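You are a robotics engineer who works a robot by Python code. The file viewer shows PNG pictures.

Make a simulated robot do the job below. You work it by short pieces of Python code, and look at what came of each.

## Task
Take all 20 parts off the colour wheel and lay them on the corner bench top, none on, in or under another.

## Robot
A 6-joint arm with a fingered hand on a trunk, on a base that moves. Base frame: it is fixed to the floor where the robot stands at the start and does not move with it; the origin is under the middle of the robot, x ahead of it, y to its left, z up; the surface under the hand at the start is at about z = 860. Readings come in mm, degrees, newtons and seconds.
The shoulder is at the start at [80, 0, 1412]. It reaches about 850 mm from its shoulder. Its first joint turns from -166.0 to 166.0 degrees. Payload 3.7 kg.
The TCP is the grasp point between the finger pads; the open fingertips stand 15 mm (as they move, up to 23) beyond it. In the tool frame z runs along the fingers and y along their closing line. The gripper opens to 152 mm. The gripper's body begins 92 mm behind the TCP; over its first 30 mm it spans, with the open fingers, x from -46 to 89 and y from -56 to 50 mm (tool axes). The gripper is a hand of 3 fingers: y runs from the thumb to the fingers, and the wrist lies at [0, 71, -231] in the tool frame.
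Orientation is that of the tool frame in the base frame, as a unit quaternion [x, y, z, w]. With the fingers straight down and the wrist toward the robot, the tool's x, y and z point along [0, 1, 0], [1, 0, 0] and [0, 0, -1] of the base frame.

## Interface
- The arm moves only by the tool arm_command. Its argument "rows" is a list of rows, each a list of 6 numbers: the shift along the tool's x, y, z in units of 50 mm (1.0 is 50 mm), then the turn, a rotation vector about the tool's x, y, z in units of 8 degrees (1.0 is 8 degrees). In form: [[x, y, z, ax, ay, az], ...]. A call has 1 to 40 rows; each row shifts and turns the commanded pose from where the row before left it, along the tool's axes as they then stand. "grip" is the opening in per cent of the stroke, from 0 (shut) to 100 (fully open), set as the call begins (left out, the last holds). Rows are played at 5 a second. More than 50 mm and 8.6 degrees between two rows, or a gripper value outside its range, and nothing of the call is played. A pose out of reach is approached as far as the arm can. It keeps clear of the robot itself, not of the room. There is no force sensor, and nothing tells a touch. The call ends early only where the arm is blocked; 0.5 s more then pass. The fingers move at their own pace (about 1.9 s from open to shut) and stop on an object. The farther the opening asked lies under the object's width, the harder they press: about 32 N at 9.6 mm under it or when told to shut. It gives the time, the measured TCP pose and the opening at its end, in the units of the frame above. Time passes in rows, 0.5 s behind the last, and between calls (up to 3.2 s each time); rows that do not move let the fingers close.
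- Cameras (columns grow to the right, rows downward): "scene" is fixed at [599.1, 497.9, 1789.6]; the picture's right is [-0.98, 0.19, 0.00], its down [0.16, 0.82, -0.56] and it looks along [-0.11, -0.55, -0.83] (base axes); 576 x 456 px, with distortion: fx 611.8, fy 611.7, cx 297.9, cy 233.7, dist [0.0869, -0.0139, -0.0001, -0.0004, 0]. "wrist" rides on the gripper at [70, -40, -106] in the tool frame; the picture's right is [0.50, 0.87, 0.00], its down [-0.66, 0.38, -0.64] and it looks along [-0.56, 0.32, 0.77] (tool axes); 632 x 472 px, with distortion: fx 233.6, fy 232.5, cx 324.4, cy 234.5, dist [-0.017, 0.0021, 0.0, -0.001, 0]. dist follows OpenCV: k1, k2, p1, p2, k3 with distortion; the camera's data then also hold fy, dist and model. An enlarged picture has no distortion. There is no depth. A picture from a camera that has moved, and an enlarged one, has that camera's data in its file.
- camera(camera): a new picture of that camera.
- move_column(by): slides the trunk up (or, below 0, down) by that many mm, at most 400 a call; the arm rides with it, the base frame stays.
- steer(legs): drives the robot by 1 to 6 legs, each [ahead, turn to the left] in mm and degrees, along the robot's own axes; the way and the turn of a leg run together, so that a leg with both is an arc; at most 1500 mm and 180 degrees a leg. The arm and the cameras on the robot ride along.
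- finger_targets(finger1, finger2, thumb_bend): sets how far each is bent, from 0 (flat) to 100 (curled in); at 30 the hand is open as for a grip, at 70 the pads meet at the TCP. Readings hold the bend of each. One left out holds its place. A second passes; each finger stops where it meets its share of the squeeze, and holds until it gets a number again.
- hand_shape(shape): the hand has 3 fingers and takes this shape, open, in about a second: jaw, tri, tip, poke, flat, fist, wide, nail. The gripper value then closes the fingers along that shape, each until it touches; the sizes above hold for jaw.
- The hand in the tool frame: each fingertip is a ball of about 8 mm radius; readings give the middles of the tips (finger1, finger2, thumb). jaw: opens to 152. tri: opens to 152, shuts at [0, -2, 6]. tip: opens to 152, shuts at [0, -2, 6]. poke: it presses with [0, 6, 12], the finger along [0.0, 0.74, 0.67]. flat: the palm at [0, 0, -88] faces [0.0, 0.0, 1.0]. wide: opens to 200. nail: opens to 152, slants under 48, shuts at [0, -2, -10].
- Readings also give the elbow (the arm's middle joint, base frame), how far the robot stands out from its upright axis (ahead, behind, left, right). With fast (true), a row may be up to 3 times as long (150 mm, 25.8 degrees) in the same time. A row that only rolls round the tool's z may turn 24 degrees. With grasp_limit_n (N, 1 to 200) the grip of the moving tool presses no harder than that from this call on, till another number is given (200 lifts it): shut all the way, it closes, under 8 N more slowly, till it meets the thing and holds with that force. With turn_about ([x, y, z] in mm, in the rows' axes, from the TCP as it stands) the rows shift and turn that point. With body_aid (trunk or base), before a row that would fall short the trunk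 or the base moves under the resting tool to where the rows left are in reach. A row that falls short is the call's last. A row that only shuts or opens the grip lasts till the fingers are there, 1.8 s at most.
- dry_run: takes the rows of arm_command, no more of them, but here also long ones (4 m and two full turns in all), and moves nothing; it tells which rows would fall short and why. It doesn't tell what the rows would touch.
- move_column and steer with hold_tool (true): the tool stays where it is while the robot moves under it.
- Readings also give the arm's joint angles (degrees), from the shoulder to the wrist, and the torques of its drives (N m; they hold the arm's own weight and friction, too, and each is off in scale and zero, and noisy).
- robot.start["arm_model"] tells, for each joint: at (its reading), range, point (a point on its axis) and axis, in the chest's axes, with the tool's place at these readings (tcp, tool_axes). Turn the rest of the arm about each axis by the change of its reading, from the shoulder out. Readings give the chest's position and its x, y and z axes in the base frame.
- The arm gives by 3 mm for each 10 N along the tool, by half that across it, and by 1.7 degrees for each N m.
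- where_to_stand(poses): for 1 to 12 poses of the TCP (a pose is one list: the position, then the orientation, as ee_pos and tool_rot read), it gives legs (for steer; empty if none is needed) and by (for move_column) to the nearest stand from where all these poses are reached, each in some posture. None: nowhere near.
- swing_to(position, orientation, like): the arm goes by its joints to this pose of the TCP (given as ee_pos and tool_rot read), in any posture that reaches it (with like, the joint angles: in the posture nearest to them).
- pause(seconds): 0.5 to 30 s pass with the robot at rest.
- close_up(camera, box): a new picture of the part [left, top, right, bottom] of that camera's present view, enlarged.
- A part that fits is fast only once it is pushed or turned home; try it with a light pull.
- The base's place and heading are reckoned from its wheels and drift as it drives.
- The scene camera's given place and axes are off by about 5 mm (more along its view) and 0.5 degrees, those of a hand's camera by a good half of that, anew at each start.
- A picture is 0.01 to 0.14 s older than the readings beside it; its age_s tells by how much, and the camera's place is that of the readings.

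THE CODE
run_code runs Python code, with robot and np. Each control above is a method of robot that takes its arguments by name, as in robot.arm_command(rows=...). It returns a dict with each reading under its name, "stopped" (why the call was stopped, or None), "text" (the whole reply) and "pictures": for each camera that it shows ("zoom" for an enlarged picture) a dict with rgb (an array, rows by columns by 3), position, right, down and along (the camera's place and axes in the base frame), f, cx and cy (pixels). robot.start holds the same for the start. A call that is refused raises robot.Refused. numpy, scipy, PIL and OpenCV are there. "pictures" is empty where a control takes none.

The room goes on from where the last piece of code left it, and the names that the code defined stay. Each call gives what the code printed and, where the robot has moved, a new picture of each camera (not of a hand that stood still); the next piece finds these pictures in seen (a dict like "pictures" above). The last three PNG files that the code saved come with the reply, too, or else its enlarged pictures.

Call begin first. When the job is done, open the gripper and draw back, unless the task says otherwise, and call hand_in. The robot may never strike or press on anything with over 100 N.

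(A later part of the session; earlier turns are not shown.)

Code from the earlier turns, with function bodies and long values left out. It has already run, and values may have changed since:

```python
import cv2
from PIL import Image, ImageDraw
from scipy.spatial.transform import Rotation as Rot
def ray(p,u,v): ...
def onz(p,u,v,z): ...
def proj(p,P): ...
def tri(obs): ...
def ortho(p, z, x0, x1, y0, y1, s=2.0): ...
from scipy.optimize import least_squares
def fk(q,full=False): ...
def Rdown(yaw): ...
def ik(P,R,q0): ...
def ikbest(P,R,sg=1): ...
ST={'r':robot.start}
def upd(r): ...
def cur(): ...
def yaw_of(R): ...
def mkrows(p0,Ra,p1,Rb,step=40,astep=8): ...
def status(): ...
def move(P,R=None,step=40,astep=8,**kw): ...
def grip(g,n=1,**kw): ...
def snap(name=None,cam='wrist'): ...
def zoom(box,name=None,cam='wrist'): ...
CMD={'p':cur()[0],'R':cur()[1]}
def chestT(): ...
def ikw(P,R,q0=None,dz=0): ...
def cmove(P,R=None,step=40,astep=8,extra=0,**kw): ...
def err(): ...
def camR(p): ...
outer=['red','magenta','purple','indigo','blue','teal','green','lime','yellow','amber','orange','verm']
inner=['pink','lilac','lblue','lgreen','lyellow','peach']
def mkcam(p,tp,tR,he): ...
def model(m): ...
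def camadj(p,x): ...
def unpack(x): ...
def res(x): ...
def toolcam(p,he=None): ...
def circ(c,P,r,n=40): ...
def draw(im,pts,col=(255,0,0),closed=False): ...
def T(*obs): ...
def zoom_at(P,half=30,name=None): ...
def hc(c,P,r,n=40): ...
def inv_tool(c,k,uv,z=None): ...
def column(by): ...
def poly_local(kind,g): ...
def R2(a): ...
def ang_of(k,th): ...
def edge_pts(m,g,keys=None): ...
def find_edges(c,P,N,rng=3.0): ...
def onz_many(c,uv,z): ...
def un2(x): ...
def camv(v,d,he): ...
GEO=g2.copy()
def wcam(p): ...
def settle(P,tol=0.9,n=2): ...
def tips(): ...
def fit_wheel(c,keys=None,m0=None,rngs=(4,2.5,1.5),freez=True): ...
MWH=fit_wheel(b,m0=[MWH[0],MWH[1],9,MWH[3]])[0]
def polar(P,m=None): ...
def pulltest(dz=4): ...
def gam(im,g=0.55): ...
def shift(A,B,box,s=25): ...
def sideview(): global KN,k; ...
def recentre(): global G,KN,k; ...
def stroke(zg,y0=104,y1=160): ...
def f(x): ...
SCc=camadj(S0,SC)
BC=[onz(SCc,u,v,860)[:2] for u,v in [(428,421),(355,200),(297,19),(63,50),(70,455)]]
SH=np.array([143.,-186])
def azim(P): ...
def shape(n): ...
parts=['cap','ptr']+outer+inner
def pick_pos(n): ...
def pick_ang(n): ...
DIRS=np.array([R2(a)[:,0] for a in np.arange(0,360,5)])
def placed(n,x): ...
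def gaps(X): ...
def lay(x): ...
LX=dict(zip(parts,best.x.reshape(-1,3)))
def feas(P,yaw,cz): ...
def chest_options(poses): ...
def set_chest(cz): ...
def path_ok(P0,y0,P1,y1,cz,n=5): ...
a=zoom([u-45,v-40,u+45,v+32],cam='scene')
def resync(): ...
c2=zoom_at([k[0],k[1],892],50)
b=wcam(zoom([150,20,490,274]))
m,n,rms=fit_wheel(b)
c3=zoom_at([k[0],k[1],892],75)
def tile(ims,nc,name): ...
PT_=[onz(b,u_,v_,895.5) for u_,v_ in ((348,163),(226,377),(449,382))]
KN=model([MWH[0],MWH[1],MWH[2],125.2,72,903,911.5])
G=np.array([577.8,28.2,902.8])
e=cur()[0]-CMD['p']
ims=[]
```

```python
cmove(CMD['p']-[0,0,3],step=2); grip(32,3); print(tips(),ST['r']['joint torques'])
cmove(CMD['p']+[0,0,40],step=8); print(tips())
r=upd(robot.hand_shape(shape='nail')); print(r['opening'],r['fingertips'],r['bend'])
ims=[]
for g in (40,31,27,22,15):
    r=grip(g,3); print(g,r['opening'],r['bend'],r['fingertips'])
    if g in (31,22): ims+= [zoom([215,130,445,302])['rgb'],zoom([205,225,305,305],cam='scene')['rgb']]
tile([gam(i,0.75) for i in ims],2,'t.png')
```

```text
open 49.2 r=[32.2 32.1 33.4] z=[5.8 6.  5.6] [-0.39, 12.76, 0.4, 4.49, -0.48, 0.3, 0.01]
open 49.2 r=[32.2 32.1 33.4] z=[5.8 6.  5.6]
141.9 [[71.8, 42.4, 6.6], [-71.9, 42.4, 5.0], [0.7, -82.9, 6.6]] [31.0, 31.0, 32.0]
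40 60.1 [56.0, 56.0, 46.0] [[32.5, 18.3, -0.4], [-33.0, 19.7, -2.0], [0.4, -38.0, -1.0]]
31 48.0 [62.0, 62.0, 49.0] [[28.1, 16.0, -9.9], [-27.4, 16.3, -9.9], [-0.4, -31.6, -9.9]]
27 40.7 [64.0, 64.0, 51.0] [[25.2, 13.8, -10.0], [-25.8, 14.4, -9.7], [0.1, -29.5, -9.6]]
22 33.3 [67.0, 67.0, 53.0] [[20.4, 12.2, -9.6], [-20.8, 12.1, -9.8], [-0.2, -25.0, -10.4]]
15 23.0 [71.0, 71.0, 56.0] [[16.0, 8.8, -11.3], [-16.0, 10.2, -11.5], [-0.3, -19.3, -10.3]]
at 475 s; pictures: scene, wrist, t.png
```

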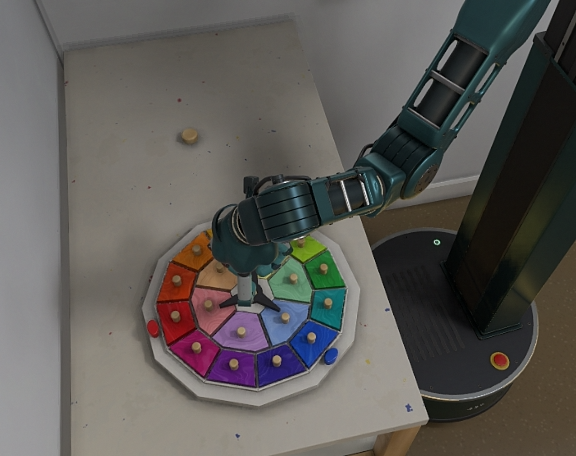

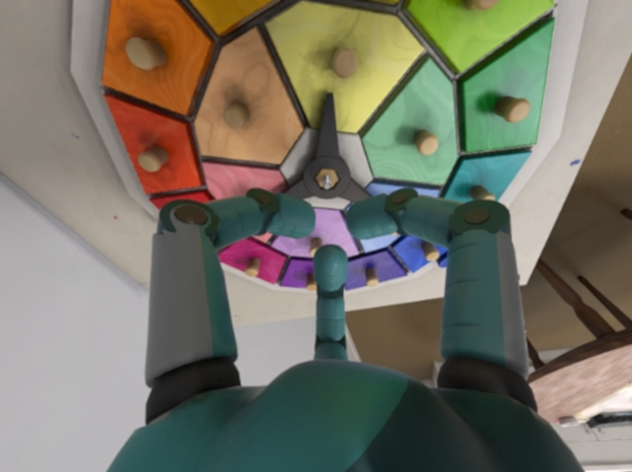

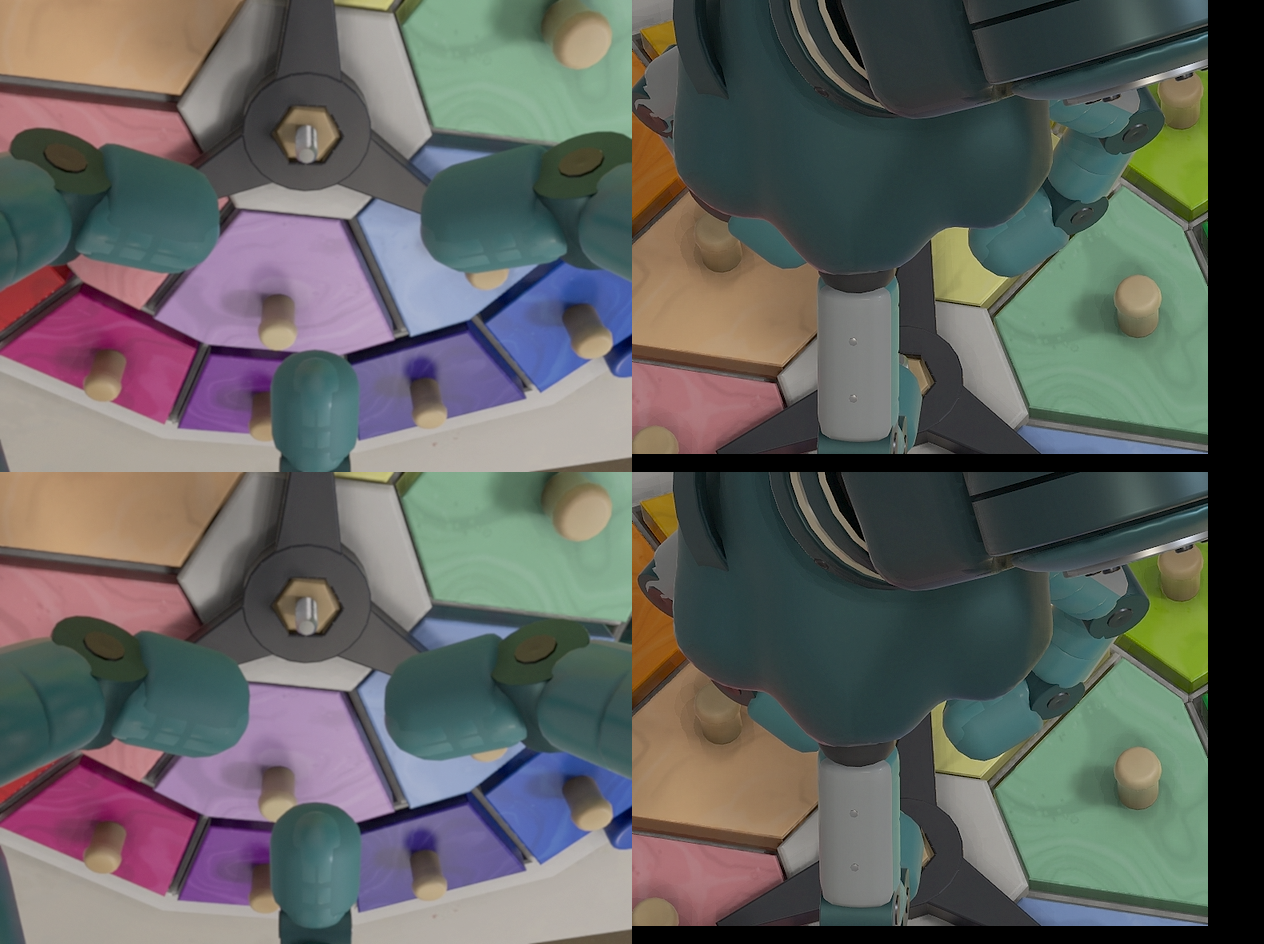

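```python
r=grip(29,3); print(r['opening'],r['fingertips'])
f=snap(); z=zoom([330,140,560,312]); c=toolcam(z)
d1=np.array([np.cos(np.radians(30)),np.sin(np.radians(30)),0]); n1=np.array([0.5,-0.866,0])
im=gam(z['rgb'],0.7).copy()
for off,col in ((10,(255,255,0)),):
    for rr in range(20,91,10):
        draw(im,proj(c,[rr*d1+off*n1+[0,0,zz] for zz in (-50,10)]),col); p=proj(c,rr*d1+off*n1+[0,0,10])[0]; cv2.putText(im,str(rr),(int(p[0])-8,int(p[1])-3),0,0.4,col)
    for zz in range(-50,11,10):
        draw(im,proj(c,[rr*d1+off*n1+[0,0,zz] for rr in (20,90)]),col); p=proj(c,20*d1+off*n1+[0,0,zz])[0]; cv2.putText(im,str(zz),(int(p[0])-28,int(p[1])+3),0,0.4,col)
Image.fromarray(im).resize((1106,826),Image.LANCZOS).save('t.png')
```

```text
46.3 [[25.7, 15.6, -9.1], [-26.4, 14.8, -9.8], [-0.4, -30.2, -10.1]]
at 477 s; pictures: scene, wrist, t.png
```

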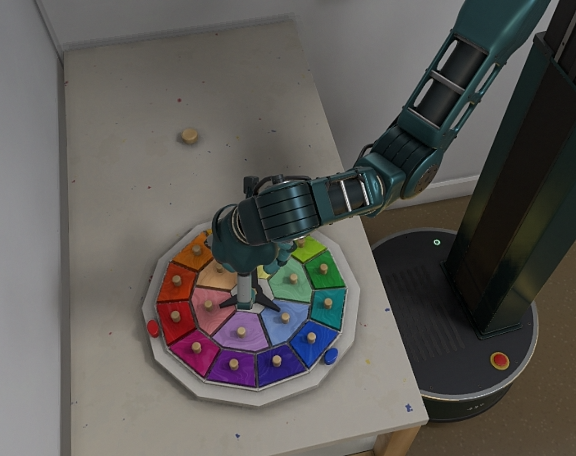

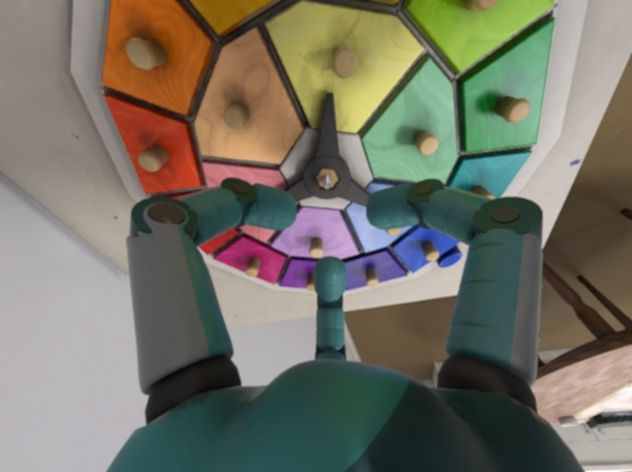

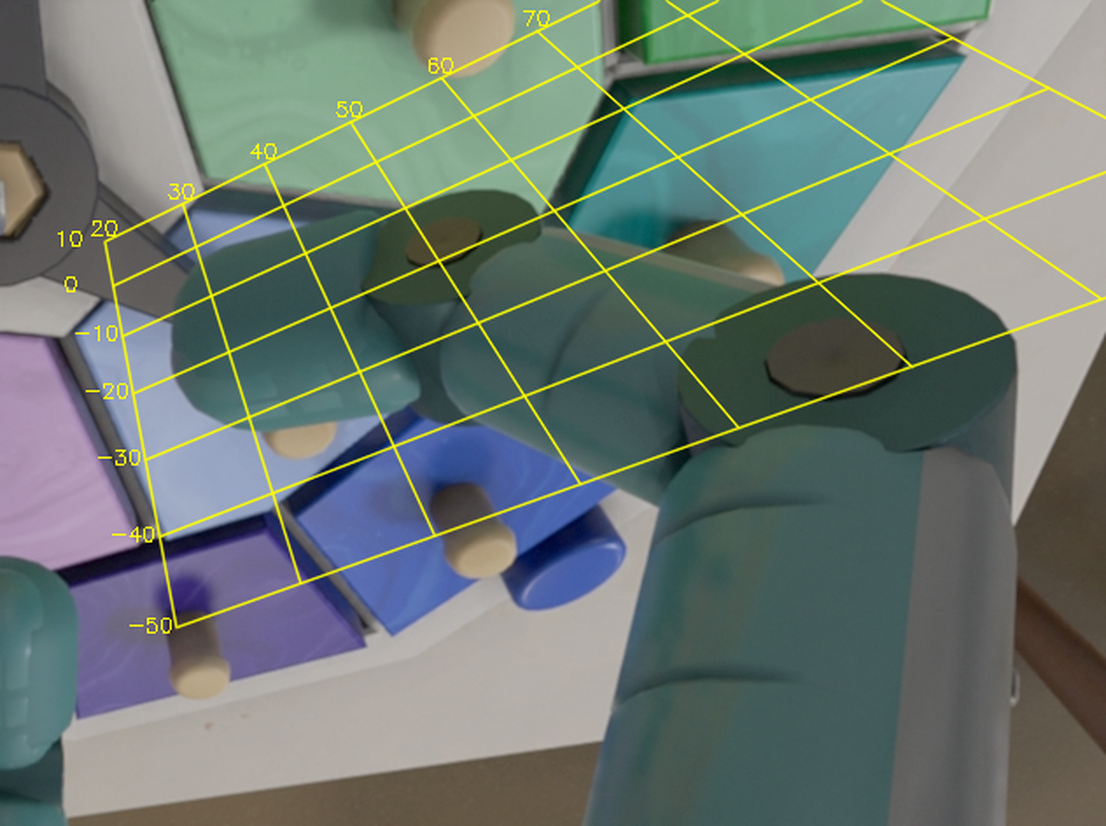

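```python
def touch_down(zmin,step=1.5,drop=1.3,verbose=True):
    tq=lambda: ST['r']['joint torques'][1]+ST['r']['joint torques'][3]*1.5
    base=[tq()]
    while cur()[0][2]>zmin and len(base)<16:
        cmove(CMD['p']-[0,0,step]); t=tq()
        if verbose: print('  ',cur()[0],ST['r']['joint torques'][1],ST['r']['joint torques'][3],tips())
        if t<np.mean(base[:3])-drop*1.75: return True
        base.append(t)
    return False
G=np.array([577.8,28.2,905]); cmove(CMD['p']+G+[0,0,8]-cur()[0],138,step=10); cmove(CMD['p']+(G-cur()[0])*[.7,.7,1],step=4); print(cur()[0]-G)
z=zoom([215,130,445,302]); im=gam(z['rgb'],0.75).copy(); c=wcam(z); p=cur()[0]
draw(im,hc(c,[p[0],p[1],896.5],17.5)); draw(im,hc(c,[p[0],p[1],907.5],3))
Image.fromarray(im).save('t.png')
```

```text
[0.  1.2 0. ]
at 478 s; pictures: scene, wrist, t.png
```

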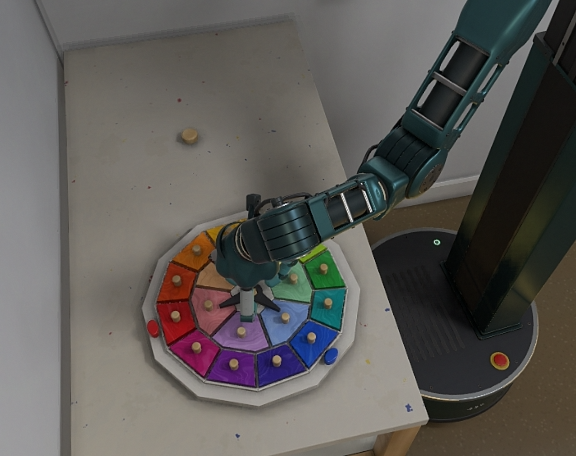

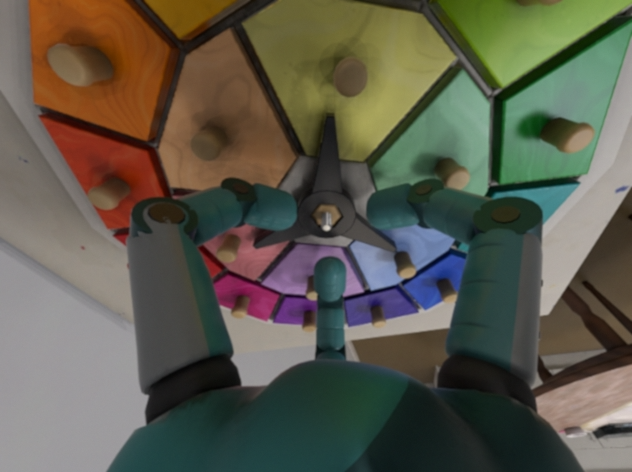

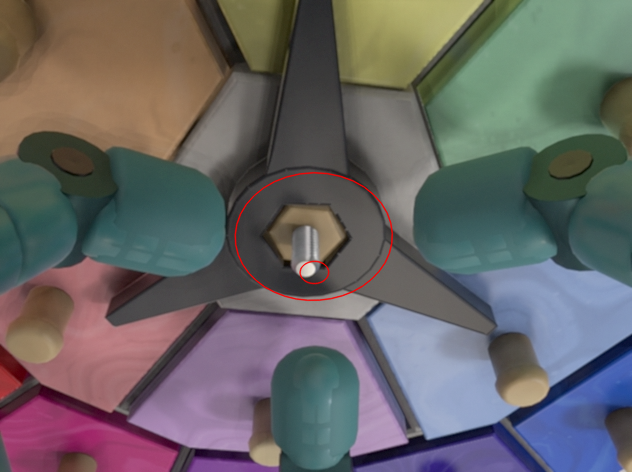

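```python
d=onz(c,306,233,896.5)-cur()[0]; print(d)
cmove(CMD['p']+[d[0],d[1],-7],step=3); print(cur()[0],ST['r']['joint torques'])
print(touch_down(884))
ims=[zoom([215,130,445,302])['rgb']]
tile([gam(i,0.75) for i in ims],1,'t.png')
```

```text
[ 1.11 -2.52 -8.5 ]
[578.6  26.6 899.4] [-1.26, 11.64, 0.31, 4.24, -0.51, 0.41, 0.06]
   [579.   25.1 896.3] 11.95 4.22 open 46.3 r=[30.1 30.3 30.2] z=[ -9.1  -9.8 -10.1]
   [579.   25.8 895.8] 12.43 4.03 open 46.3 r=[30.1 30.3 30.2] z=[ -9.1  -9.8 -10.1]
   [579.   25.1 894.4] 11.73 4.39 open 46.3 r=[30.1 30.3 30.2] z=[ -9.1  -9.8 -10.1]
   [578.1  26.3 891.6] 12.79 4.09 open 46.3 r=[30.1 30.3 30.2] z=[ -9.1  -9.8 -10.1]
   [578.2  25.3 891. ] 12.13 4.49 open 46.3 r=[30.1 30.3 30.2] z=[ -9.1  -9.8 -10.1]
   [578.7  24.3 889.8] 11.71 4.12 open 46.3 r=[30.1 30.3 30.2] z=[ -9.7  -9.8 -10.1]
   [578.6  24.4 889.4] 10.66 3.35 open 46.2 r=[30.1 30.3 30.2] z=[ -9.7  -9.8 -10.1]
True
at 483 s; pictures: scene, wrist, t.png
```

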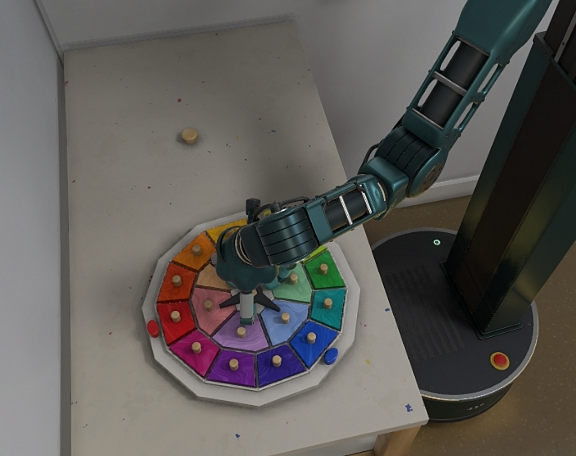

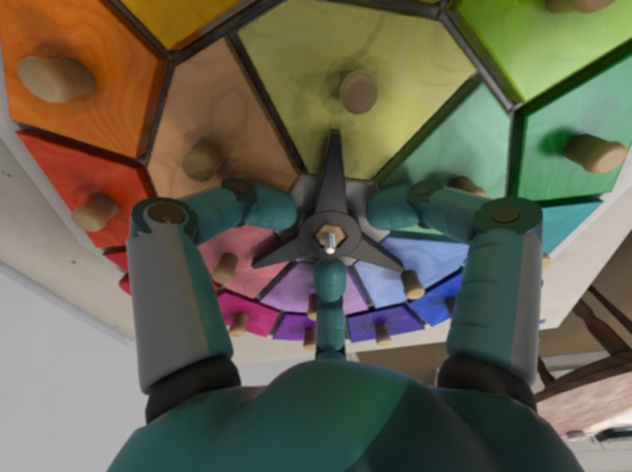

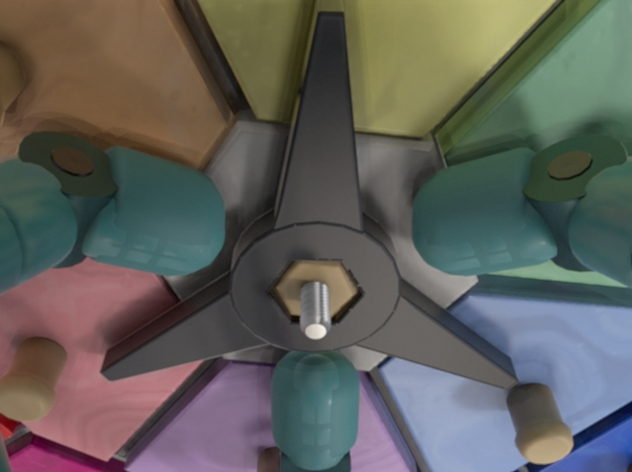

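```python
grip(0,5,grasp_limit_n=5); print(tips(),cur()[0],ST['r']['joint torques'])
grip(0,3); print(tips())
ims=[zoom([215,130,445,302])['rgb']]
for dz in (6,6):
    cmove(CMD['p']+[0,0,dz],step=2); print(tips(),cur()[0],ST['r']['joint torques'])
    ims.append(zoom([215,130,445,302])['rgb'])
ims.append(zoom([210,250,300,322],cam='scene')['rgb'])
tile([gam(i,0.75) for i in ims],2,'t.png')
```

```text
open 29.9 r=[20.5 22.1 22.7] z=[-10.6 -11.  -11.1] [578.1  26.6 888.4] [-0.29, 11.51, 0.51, 4.16, -0.6, 0.16, -0.07]
open 29.4 r=[20.5 22.1 22.7] z=[-10.6 -11.  -11.1]
open 28.6 r=[21.3 21.9 22.7] z=[-10.2  -9.9 -11.1] [578.7  27.1 892.9] [-0.07, 12.6, 0.88, 4.36, -0.68, 0.04, -0.1]
open 28.6 r=[21.3 21.9 22.7] z=[-10.2  -9.9 -11.1] [579.2  25.7 898.9] [-0.99, 12.91, 0.45, 5.05, -0.53, 0.33, 0.05]
at 487 s; pictures: scene, wrist, t.png
```

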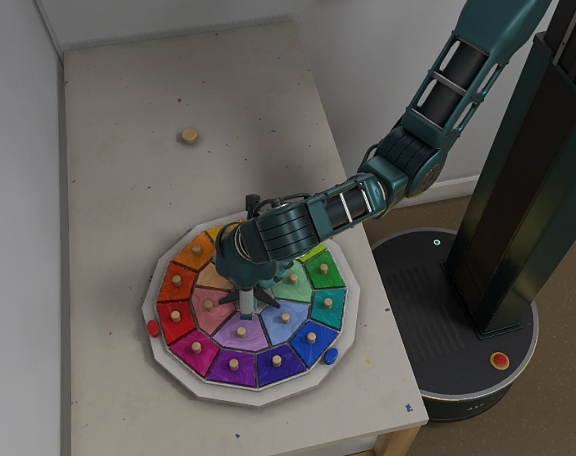

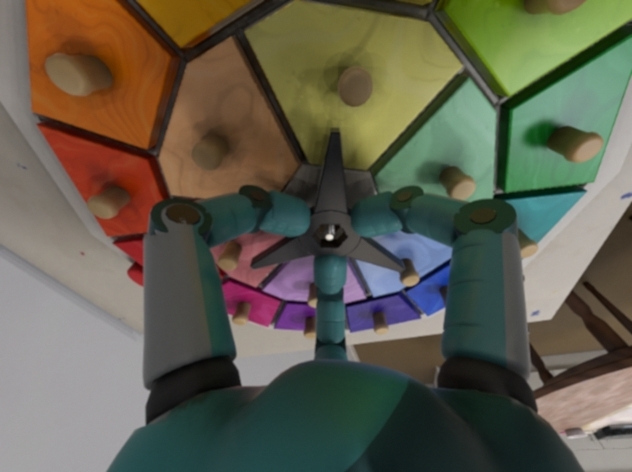

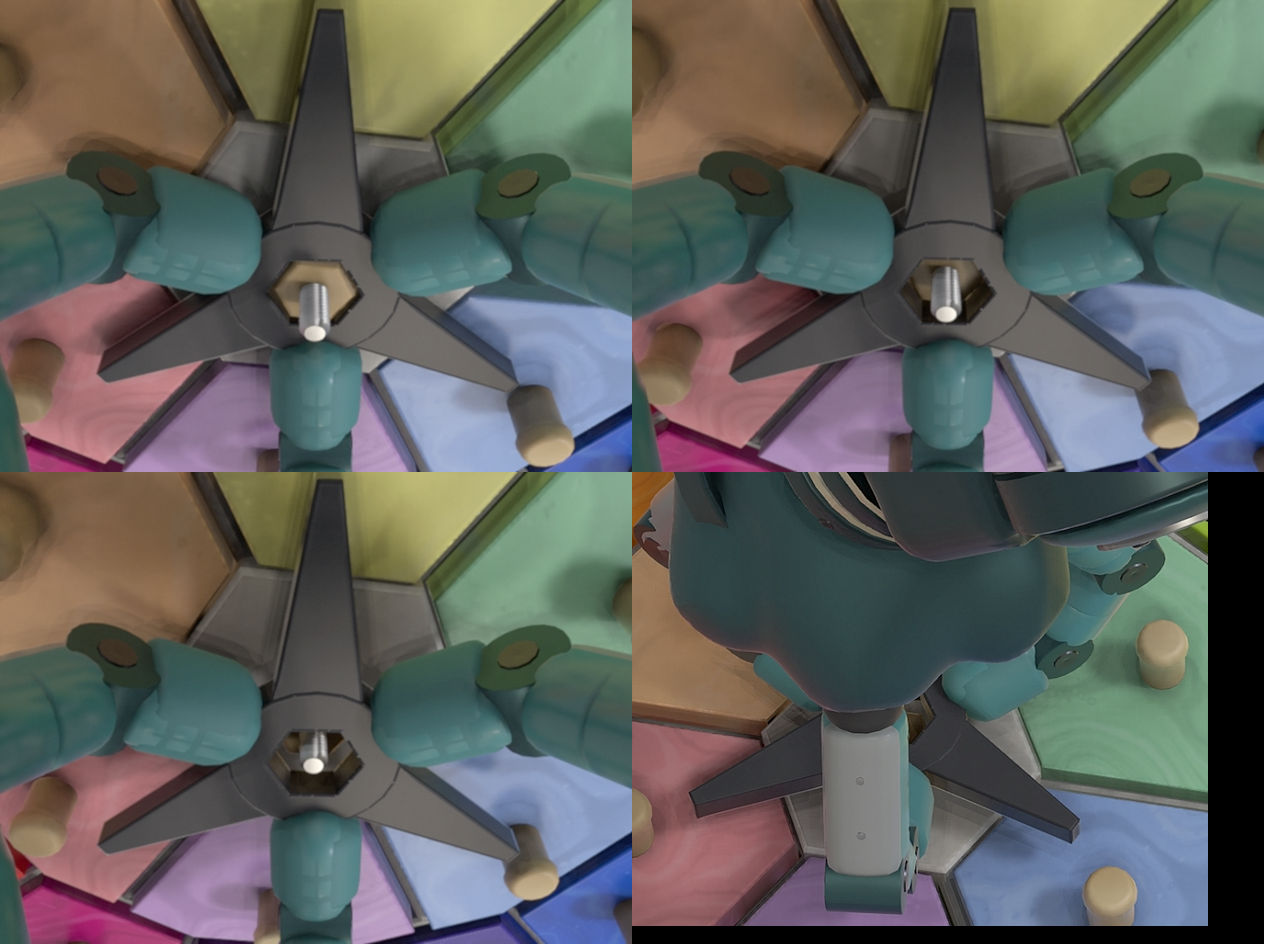

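```python
cmove(CMD['p']+[0,0,20],step=4); cmove(CMD['p']+[0,0,22],step=8); print(tips(),cur()[0]); print(resync())
def gaps(X):
    Ps=[placed(n,x) for n,x in zip(parts,X)]; pr=[p@DIRS.T for p in Ps]; hi=np.array([p.max(0) for p in pr]); lo=np.array([p.min(0) for p in pr])
    g=(lo[None]-hi[:,None]).max(2); iu=np.triu_indices(len(parts),1)
    e=[]
    for n,p,x in zip(parts,Ps,X):
        xe=BC[0][0]+(p[:,1]-BC[0][1])*(BC[2][0]-BC[0][0])/(BC[2][1]-BC[0][1])
        r=np.linalg.norm(x[:2]-SH)
        e.append([(p[:,0]-xe).min()-27,np.linalg.norm(p-MWH[:2],axis=1).min()-183-25,x[1]+585,615-r,r-300,20-abs(x[2]-(35 if n=='ptr' else 0))])
    return g[iu],np.array(e)
def lay(x):
    g,e=gaps(x.reshape(-1,3)); return np.r_[np.maximum(0,30-g),3*np.minimum(0,e).ravel(),0.1*x[5::3],10*(x[:2]-[654,-355.6])]
sols=[]
for a0 in (15,55):
    X=np.array([LX[n] for n in parts]); X[1,2]=a0; s=least_squares(lay,X.ravel(),max_nfev=50); sols.append(s); print(s.cost,gaps(s.x.reshape(-1,3))[0].min())
best=min(sols,key=lambda s:s.cost); LX=dict(zip(parts,best.x.reshape(-1,3)))
PLAN={}
for n in parts[1:]:
    x=LX[n]; pp=pick_pos(n)
    relp=138-azim(pp) if n=='ptr' else 147-x[2]/2
    yp=azim(pp)+relp; yl=azim(x)+relp+x[2]
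    op=chest_options([([*pp,903],yp),([*pp,955],yp)]); ol=chest_options([([*x[:2],862 if n=='ptr' else 876],yl),([*x[:2],950],yl)])
    PLAN[n]=dict(yp=yp,yl=yl,op=op,ol=ol); print(n,x,round(yp),round(yl),(op[0],op[-1]) if op else None,(ol[0],ol[-1]) if ol else None)
```

```text
open 28.6 r=[21.3 21.9 22.7] z=[-10.2  -9.9 -11.1] [577.9  26.  941.3]
[ 3.8   1.67 -2.06]
49.838993099843634 27.672476011513453
219.72916707071383 19.342681906943483
ptr [ 677.64 -489.95   16.79] 138 99 (1290, 1450) (1250, 1280)
red [ 442.86 -177.59  -18.57] 179 139 (1250, 1400) (1330, 1450)
magenta [ 756.97 -223.64  -17.26] 185 135 (1250, 1400) (1250, 1320)
purple [ 593.66 -220.21  -16.82] 190 134 (1250, 1440) (1250, 1450)
indigo [ 522.94 -585.15  -14.77] 194 93 (1250, 1450) (1250, 1440)
blue [ 538.37 -484.6    -7.23] 192 106 (1250, 1450) (1250, 1450)
teal [ 431.15 -317.84   -8.91] 190 118 (1280, 1450) (1320, 1450)
green [ 443.71 -494.27   -9.42] 183 97 (1300, 1450) (1260, 1450)
lime [ 670.53 -201.39   -2.86] 170 144 (1300, 1450) (1250, 1450)
yellow [ 695.26 -291.09   -7.69] 165 132 (1280, 1450) (1250, 1430)
amber [ 437.82 -585.07  -20.15] 168 83 (1250, 1450) (1250, 1450)
orange [ 434.53 -411.49   16.4 ] 152 117 (1250, 1450) (1290, 1450)
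verm [ 515.95 -374.91    7.66] 160 124 (1250, 1430) (1260, 1450)
pink [ 611.09 -585.12   -1.13] 172 106 (1250, 1450) (1250, 1340)
lilac [ 605.8  -418.98   -1.95] 180 119 (1250, 1450) (1250, 1450)
lblue [ 583.16 -306.42   19.71] 172 142 (1250, 1450) (1250, 1450)
lgreen [ 504.02 -236.14  -15.1 ] 183 132 (1270, 1450) (1310, 1450)
lyellow [ 755.8  -133.38   20.07] 157 162 (1270, 1450) (1250, 1350)
peach [ 719.96 -400.44  -18.34] 174 117 (1250, 1450) (1250, 1320)
at 489 s; pictures: scene, wrist
```

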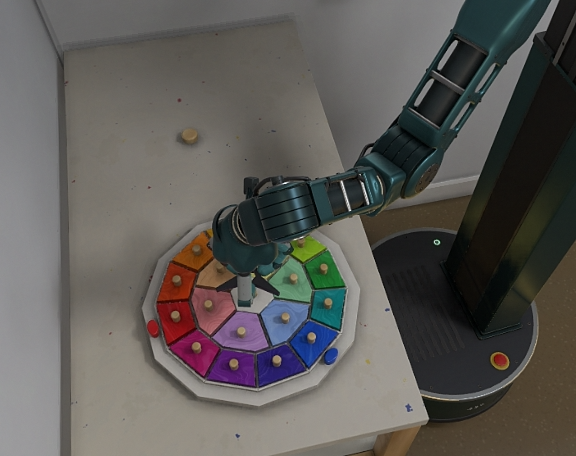

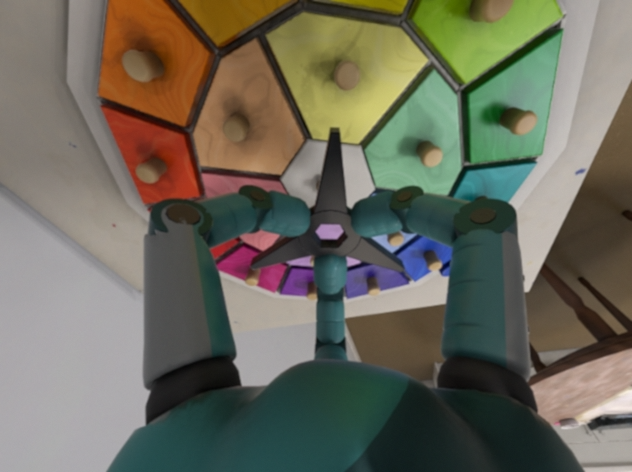

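```python
x=LX['ptr']; via=np.array([650,-400,940.])
print(path_ok(CMD['p'],138,via,115,1333),path_ok(via,115,[x[0],x[1],940],100,1275))
cmove(via,115,step=25,astep=5); set_chest(1272); print(resync(),err())
cmove([x[0],x[1],930],100,step=25,astep=5); cmove([x[0],x[1],880],step=15); cmove(CMD['p']+np.array([x[0],x[1],867])-cur()[0],step=4); status(); print(tips())
print(touch_down(855))
u,v=proj(SCc,[x[0],x[1],880])[0]
ims=[zoom([215,130,445,302])['rgb'],zoom([u-50,v-45,u+50,v+35],cam='scene')['rgb']]
tile([gam(i,0.75) for i in ims],2,'t.png')
```

```text
True True
[-4.1 -1.9  0.6] (array([0., 0., 0.]), array([ 0.11,  0.02, -0.65]))
t 499.0 pos [ 677.3 -489.7  865.9] yaw 99.3 tilt [0.2 0. ] open 28.1 q [31.8, 58.1, 0.0, 34.4, -34.5, -71.1, -118.2] chest [65.9, -196.8, 1270.7]
open 28.1 r=[20.5 21.9 23.3] z=[-10.9  -9.9  -9.5]
   [ 678.1 -491.3  863.9] 17.34 4.3 open 28.2 r=[20.5 21.9 23.3] z=[-10.9  -9.9  -9.5]
   [ 678.5 -491.4  864. ] 17.56 4.56 open 28.2 r=[20.5 21.9 23.3] z=[-10.9  -9.9  -9.5]
   [ 679.3 -490.6  861.9] 16.93 4.75 open 28.2 r=[20.5 21.9 23.3] z=[-10.9  -9.9  -9.5]
   [ 677.6 -490.8  858.8] 16.83 5.75 open 28.2 r=[20.5 21.9 23.3] z=[-10.9  -9.9  -9.5]
   [ 678.  -490.8  858.7] 17.05 4.8 open 28.3 r=[21.1 21.9 23.3] z=[-10.9  -9.9  -9.5]
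   [ 678.  -490.8  857.4] 15.47 4.16 open 28.7 r=[21.1 21.9 23.3] z=[-10.9  -9.9  -9.5]
True
at 503 s; pictures: scene, wrist, t.png
```

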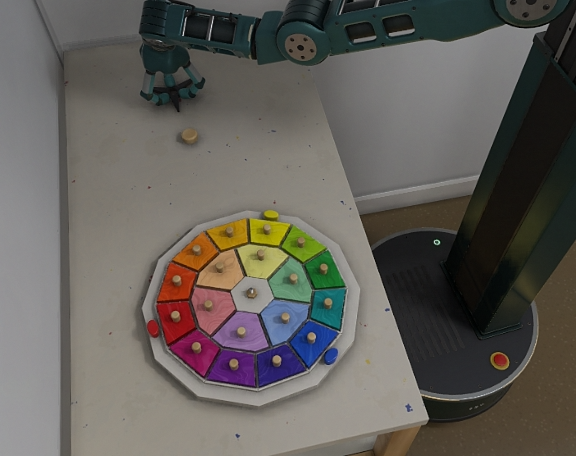

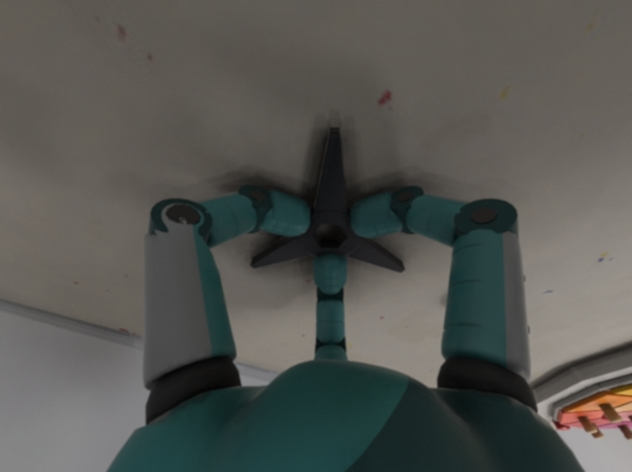

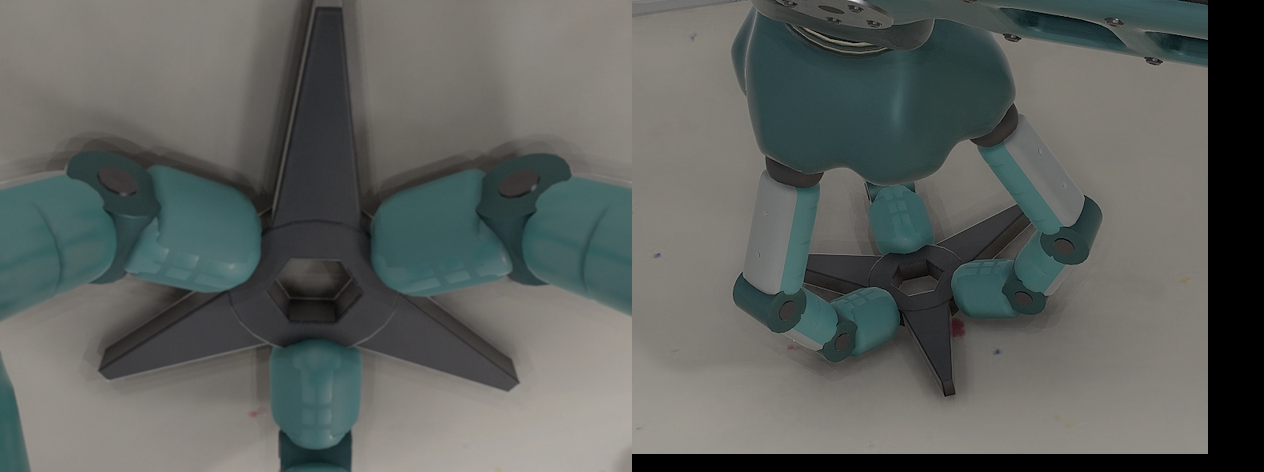

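```python
cmove(CMD['p']+[0,0,3]); grip(30,4); print(tips())
cmove(CMD['p']+[0,0,20],step=5); cmove(CMD['p']+[0,0,65],step=20); print(tips())
cmove([620,-300,955],125); set_chest(1330)
upd(robot.hand_shape(shape='tri')); grip(22,2); print(resync(),err(),tips())
CMD['R']=Rot.from_rotvec([0,0,np.radians(-0.5)]).as_matrix()@CMD['R']
def hover(n,z=932):
    pp=KN[n]; y=PLAN[n]['yp']
    assert path_ok(CMD['p'],yaw_of(CMD['R'])%360,[pp[0],pp[1],955],y,chestT()[0][2])
    cmove([pp[0],pp[1],955],y,grip=22); cmove([pp[0],pp[1],z],step=15,extra=1)
n='amber'; hover(n); print(err())
left=outer+inner
b=wcam(zoom([150,60,490,314])); print(fit_wheel(b,left))
c=zoom_at(KN[n],70); im=c['rgb'].copy(); draw(im,hc(c,KN[n],5)); draw(im,hc(c,KN[n]-[0,0,2],6.7),(0,0,255)); draw(im,hc(c,KN[n]-[0,0,16],5.8))
tile([b['rgb'],im],2,'t.png')
```

```text
open 44.8 r=[31.  31.  30.6] z=[ -9.7 -10.5 -10.4]
open 44.8 r=[31.  31.  30.6] z=[ -9.7 -10.5 -10.4]
[ 2.9  2.2 -1.6] (array([0., 0., 0.]), array([-0.18, -0.18, -0.45])) open 34.9 r=[23.4 23.  25.1] z=[5.2 4.5 6.4]
(array([-0.2,  1.1, -1.3]), array([-0.32,  0.03,  0.09]))
(array([576.77,  27.12,  10.51, 886.28]), 133, 0.5647838229775777)
at 518 s; pictures: scene, wrist, t.png
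```

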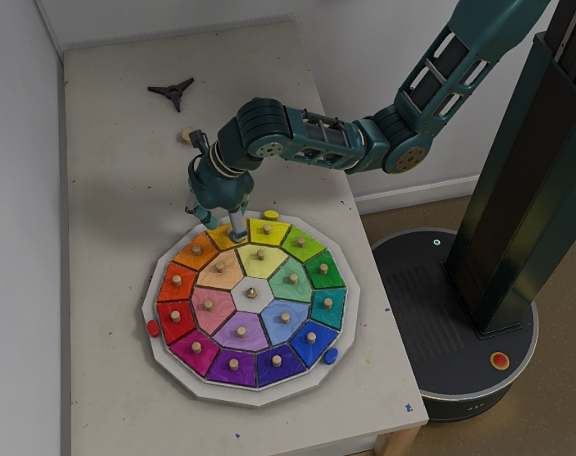

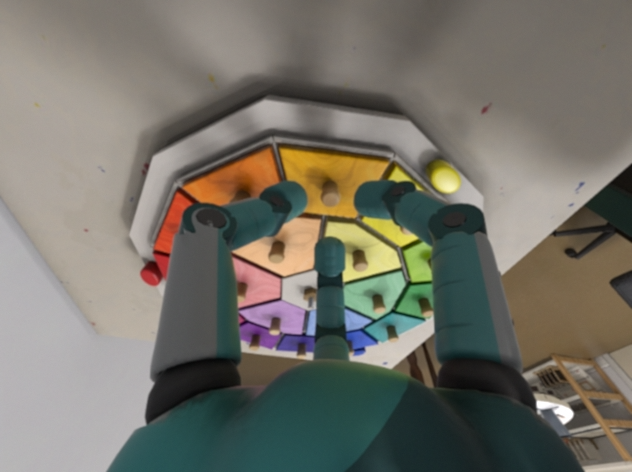

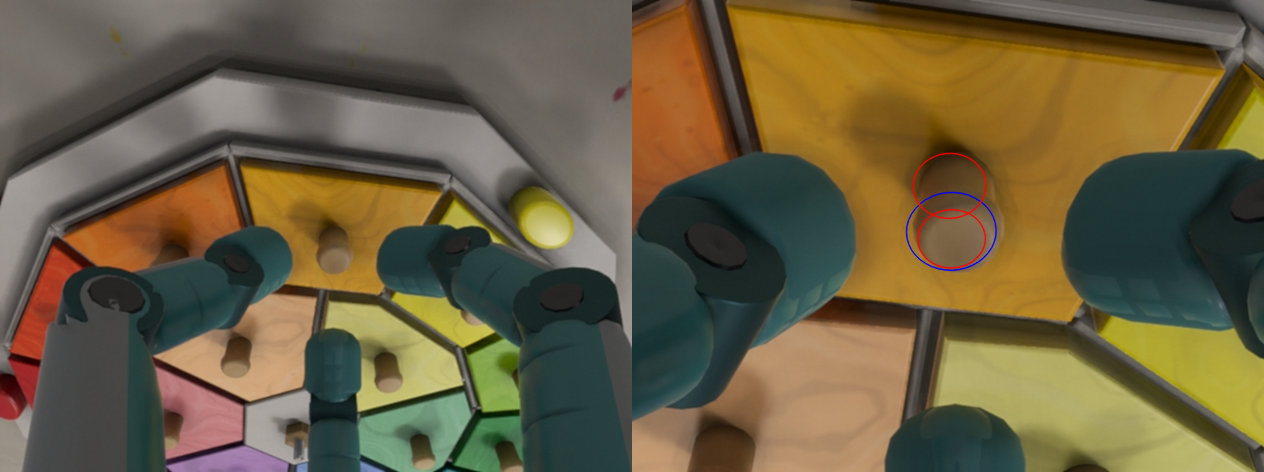

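```python
def fit_local(c,keys):
    m=MWH.copy(); m[3]=887; m0=m.copy()
    for rng in (3.5,2.5,1.5):
        P,N,K=edge_pts(m,GEO,keys); ok,uv,sc=find_edges(c,P,N,rng)
        def f(x):
            P,N,K=edge_pts(x,GEO,keys); Q=onz_many(c,uv[ok],x[3]); r=((Q-P[ok])*N[ok]).sum(1)/0.6
            return np.r_[np.sign(r)*np.sqrt(np.log1p(r*r))*0.6,(x-m0)/[1.5,1.5,0.3,1.0]]
        s=least_squares(f,m); m=s.x
    return m,int(ok.sum())
def locate(n):
    b=wcam(zoom([150,60,490,314])); m,cnt=fit_local(b,left)
    K=model([m[0],m[1],m[2],125.2,72,m[3]+16,0])[n]
    return K,m,cnt,b
K,m,cnt,b=locate(n); print(K,m,cnt,cur()[0])
cmove(CMD['p']+np.array([K[0],K[1],m[3]+23])-cur()[0],step=8); print(cur()[0],CMD['p'])
print(touch_down(897)); print(CMD['p'])
ims=[zoom([250,150,410,270])['rgb']]
tile(ims,1,'t.png')
```

```text
[599.6  -96.01 902.34] [576.81  27.1   10.49 886.34] 134 [600.5 -94.  930.7]
[600.1 -96.8 910.4] [599.81 -97.13 910.64]
   [600.3 -97.1 908.5] 10.6 4.15 open 33.5 r=[24.6 23.6 25.1] z=[6.1 6.2 6.4]
   [599.5 -97.7 907.6] 10.64 4.42 open 33.5 r=[24.6 23.6 25.1] z=[6.1 6.2 6.4]
   [599.7 -96.  905.3] 10.87 4.69 open 33.5 r=[24.6 23.6 25.1] z=[6.1 6.2 6.4]
   [599.8 -96.  904.9] 9.2 4.54 open 33.5 r=[24.6 23.6 25.1] z=[6.1 6.2 6.4]
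   [601.4 -96.9 905.9] 9.07 3.65 open 33.7 r=[24.6 23.6 24. ] z=[6.1 6.2 6. ]
True
[599.81 -97.13 903.14]
at 522 s; pictures: scene, wrist, t.png
```

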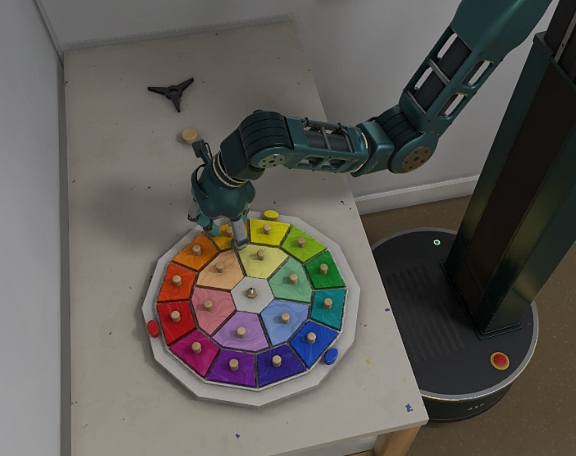

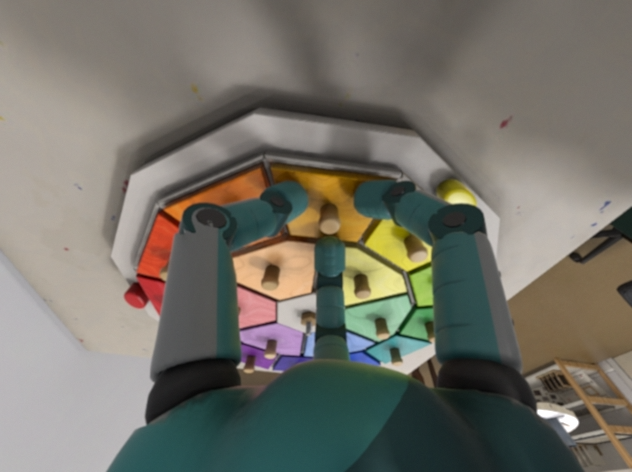

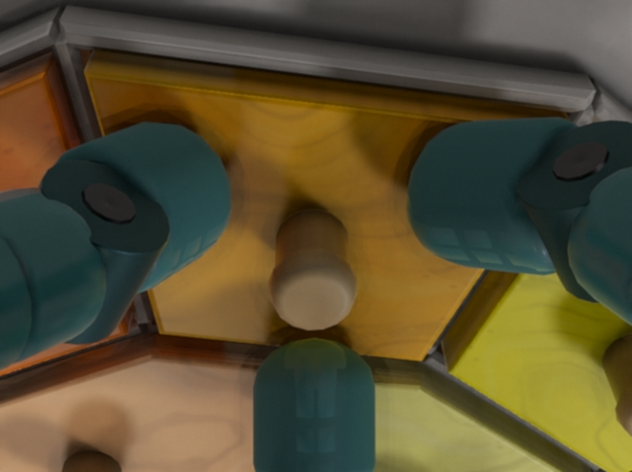

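```python
cmove(CMD['p']+[0,0,3.5]); print(cur()[0],ST['r']['joint torques'])
grip(0,3,grasp_limit_n=10); print(tips(),cur()[0],ST['r']['joint torques'])
ims=[zoom([215,130,445,302])['rgb']]
for dz in (5,7):
    cmove(CMD['p']+[0,0,dz],step=2); print(tips(),cur()[0],ST['r']['joint torques'])
    ims.append(zoom([215,130,445,302])['rgb'])
u,v=proj(SCc,KN[n])[0]; ims.append(zoom([u-50,v-45,u+50,v+35],cam='scene')['rgb'])
tile([gam(i,0.75) for i in ims],2,'t.png')
```

```text
[600.1 -96.4 906.4] [-0.62, 10.27, 0.61, 5.33, -0.14, 0.5, 0.01]
open 8.1 r=[ 9.6 10.9 12.4] z=[5.4 5.7 6.3] [600.4 -96.3 906.4] [-0.49, 10.88, 0.2, 5.08, -0.19, 0.53, 0.03]
open 8.1 r=[ 9.6 10.9 12.4] z=[5.4 5.7 6.3] [600.6 -98.6 911.1] [-0.31, 10.97, 0.49, 4.86, -0.25, 0.48, -0.01]
open 8.1 r=[ 9.6 10.9 12.4] z=[5.4 5.7 6.3] [600.7 -96.4 918.6] [-0.26, 11.15, 0.87, 4.2, -0.28, 0.56, 0.03]
at 526 s; pictures: scene, wrist, t.png
```

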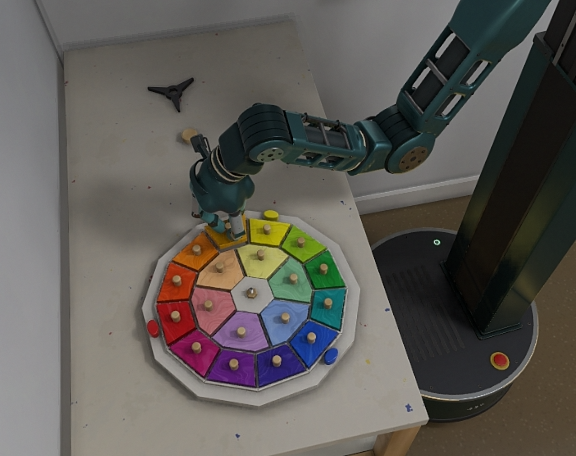

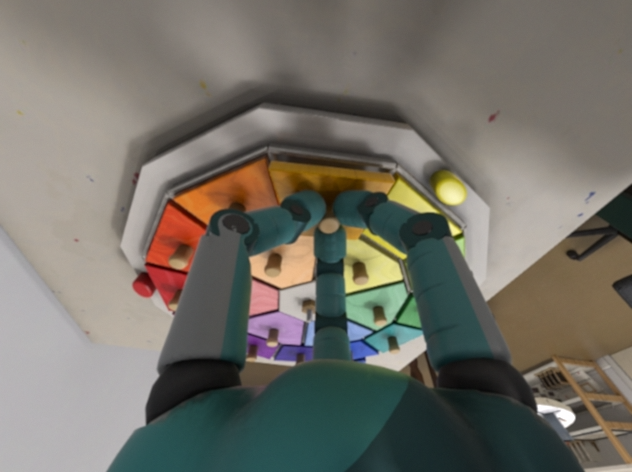

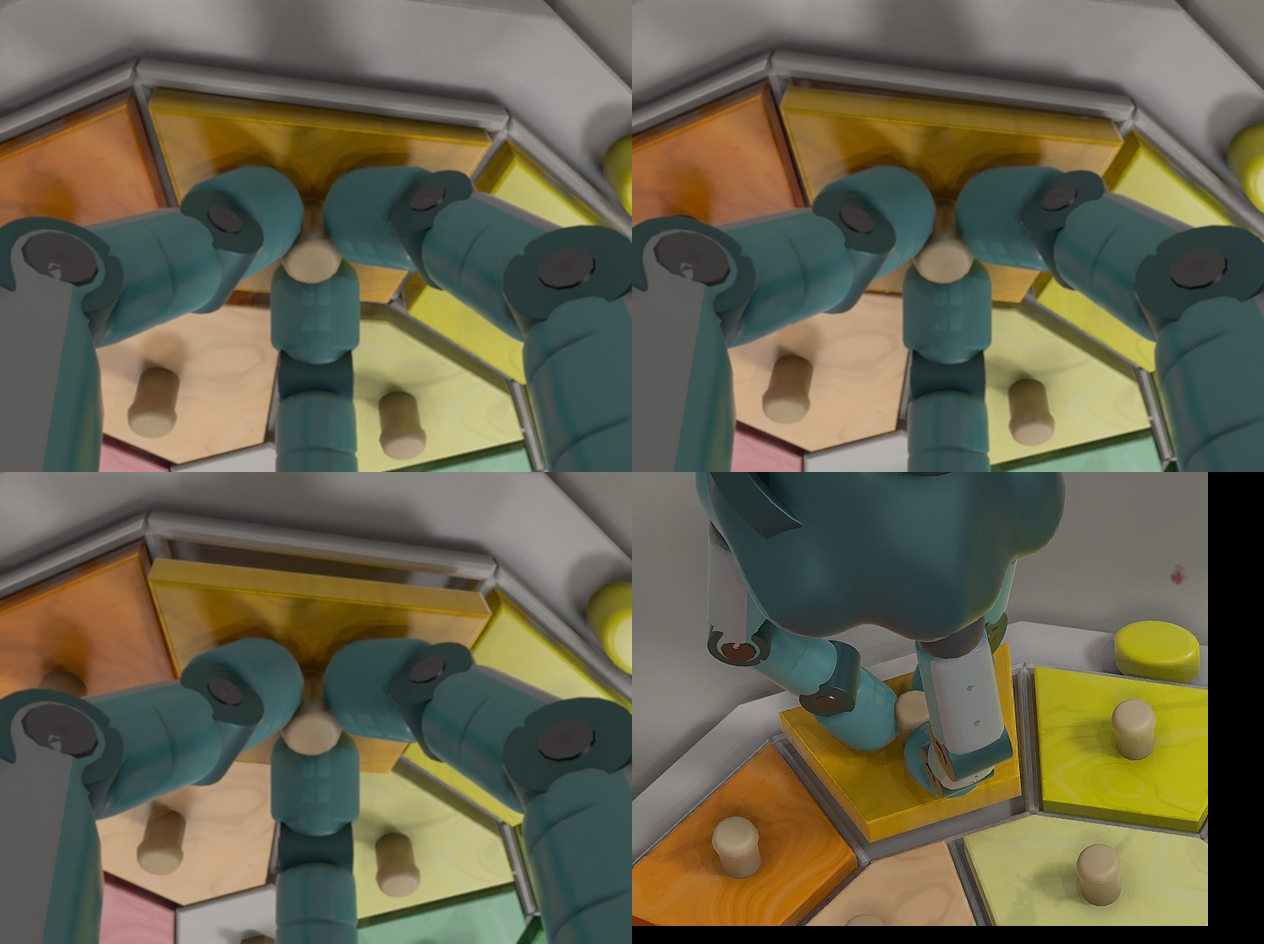

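```python
def held(): 
    t=np.array(ST['r']['fingertips']); return 9.3<np.hypot(t[:,0],t[:,1]).mean()<13.5
def carry(n):
    x=LX[n]; y=PLAN[n]['yl']; cz=chestT()[0][2]; ol=PLAN[n]['ol']
    cmove([CMD['p'][0],CMD['p'][1],955],step=12); assert held(),tips()
    tgt=np.array([x[0],x[1],950.]); y0=yaw_of(CMD['R'])%360
    if not (ol[0]-2<=cz<=ol[-1]+2 and path_ok(CMD['p'],y0,tgt,y,cz)):
        new=1350 if ol[0]>1300 else 1305
        via=np.array([600,-190,955.]); yv=145
        assert path_ok(CMD['p'],y0,via,yv,cz) and path_ok(via,yv,tgt,y,new)
        cmove(via,yv,step=30,astep=6); set_chest(new); resync()
    cmove(tgt,y,step=30,astep=6); assert held(),tips()
    cmove([x[0],x[1],903],step=16,extra=0)
    cmove(CMD['p']+(np.array([x[0],x[1],892])-cur()[0])*[.8,.8,1],step=5)
    assert held(),tips()
carry(n); status()
print(touch_down(876))
u,v=proj(SCc,[*LX[n][:2],880])[0]
ims=[zoom([215,130,445,302])['rgb'],zoom([u-50,max(v-45,0),u+50,max(v-45,0)+80],cam='scene')['rgb']]
tile([gam(i,0.75) for i in ims],2,'t.png')
```

```text
t 533.5 pos [ 436.9 -587.3  891.1] yaw 83.2 tilt [ 0.1 -0. ] open 8.7 q [55.3, 28.7, 0.0, 86.0, -29.0, -86.4, -136.5] chest [66.1, -197.4, 1327.5]
   [ 437.4 -586.1  890.6] 11.94 4.84 open 8.7 r=[ 9.6 10.9 12.4] z=[5.4 5.7 6.3]
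   [ 437.9 -586.8  888.9] 11.88 5.07 open 8.7 r=[ 9.6 10.9 12.4] z=[5.4 5.7 6.3]
   [ 439.5 -588.   887.7] 12.26 4.64 open 8.6 r=[ 9.6 10.9 12.4] z=[5.4 5.7 6.3]
   [ 439.6 -588.1  887.6] 10.89 4.53 open 8.7 r=[ 9.6 10.9 12.4] z=[5.4 5.7 6.3]
   [ 439.6 -588.1  887.5] 9.89 2.77 open 8.9 r=[ 9.6 10.9 12.4] z=[5.4 5.7 6.3]
True
at 537 s; pictures: scene, wrist, t.png
```

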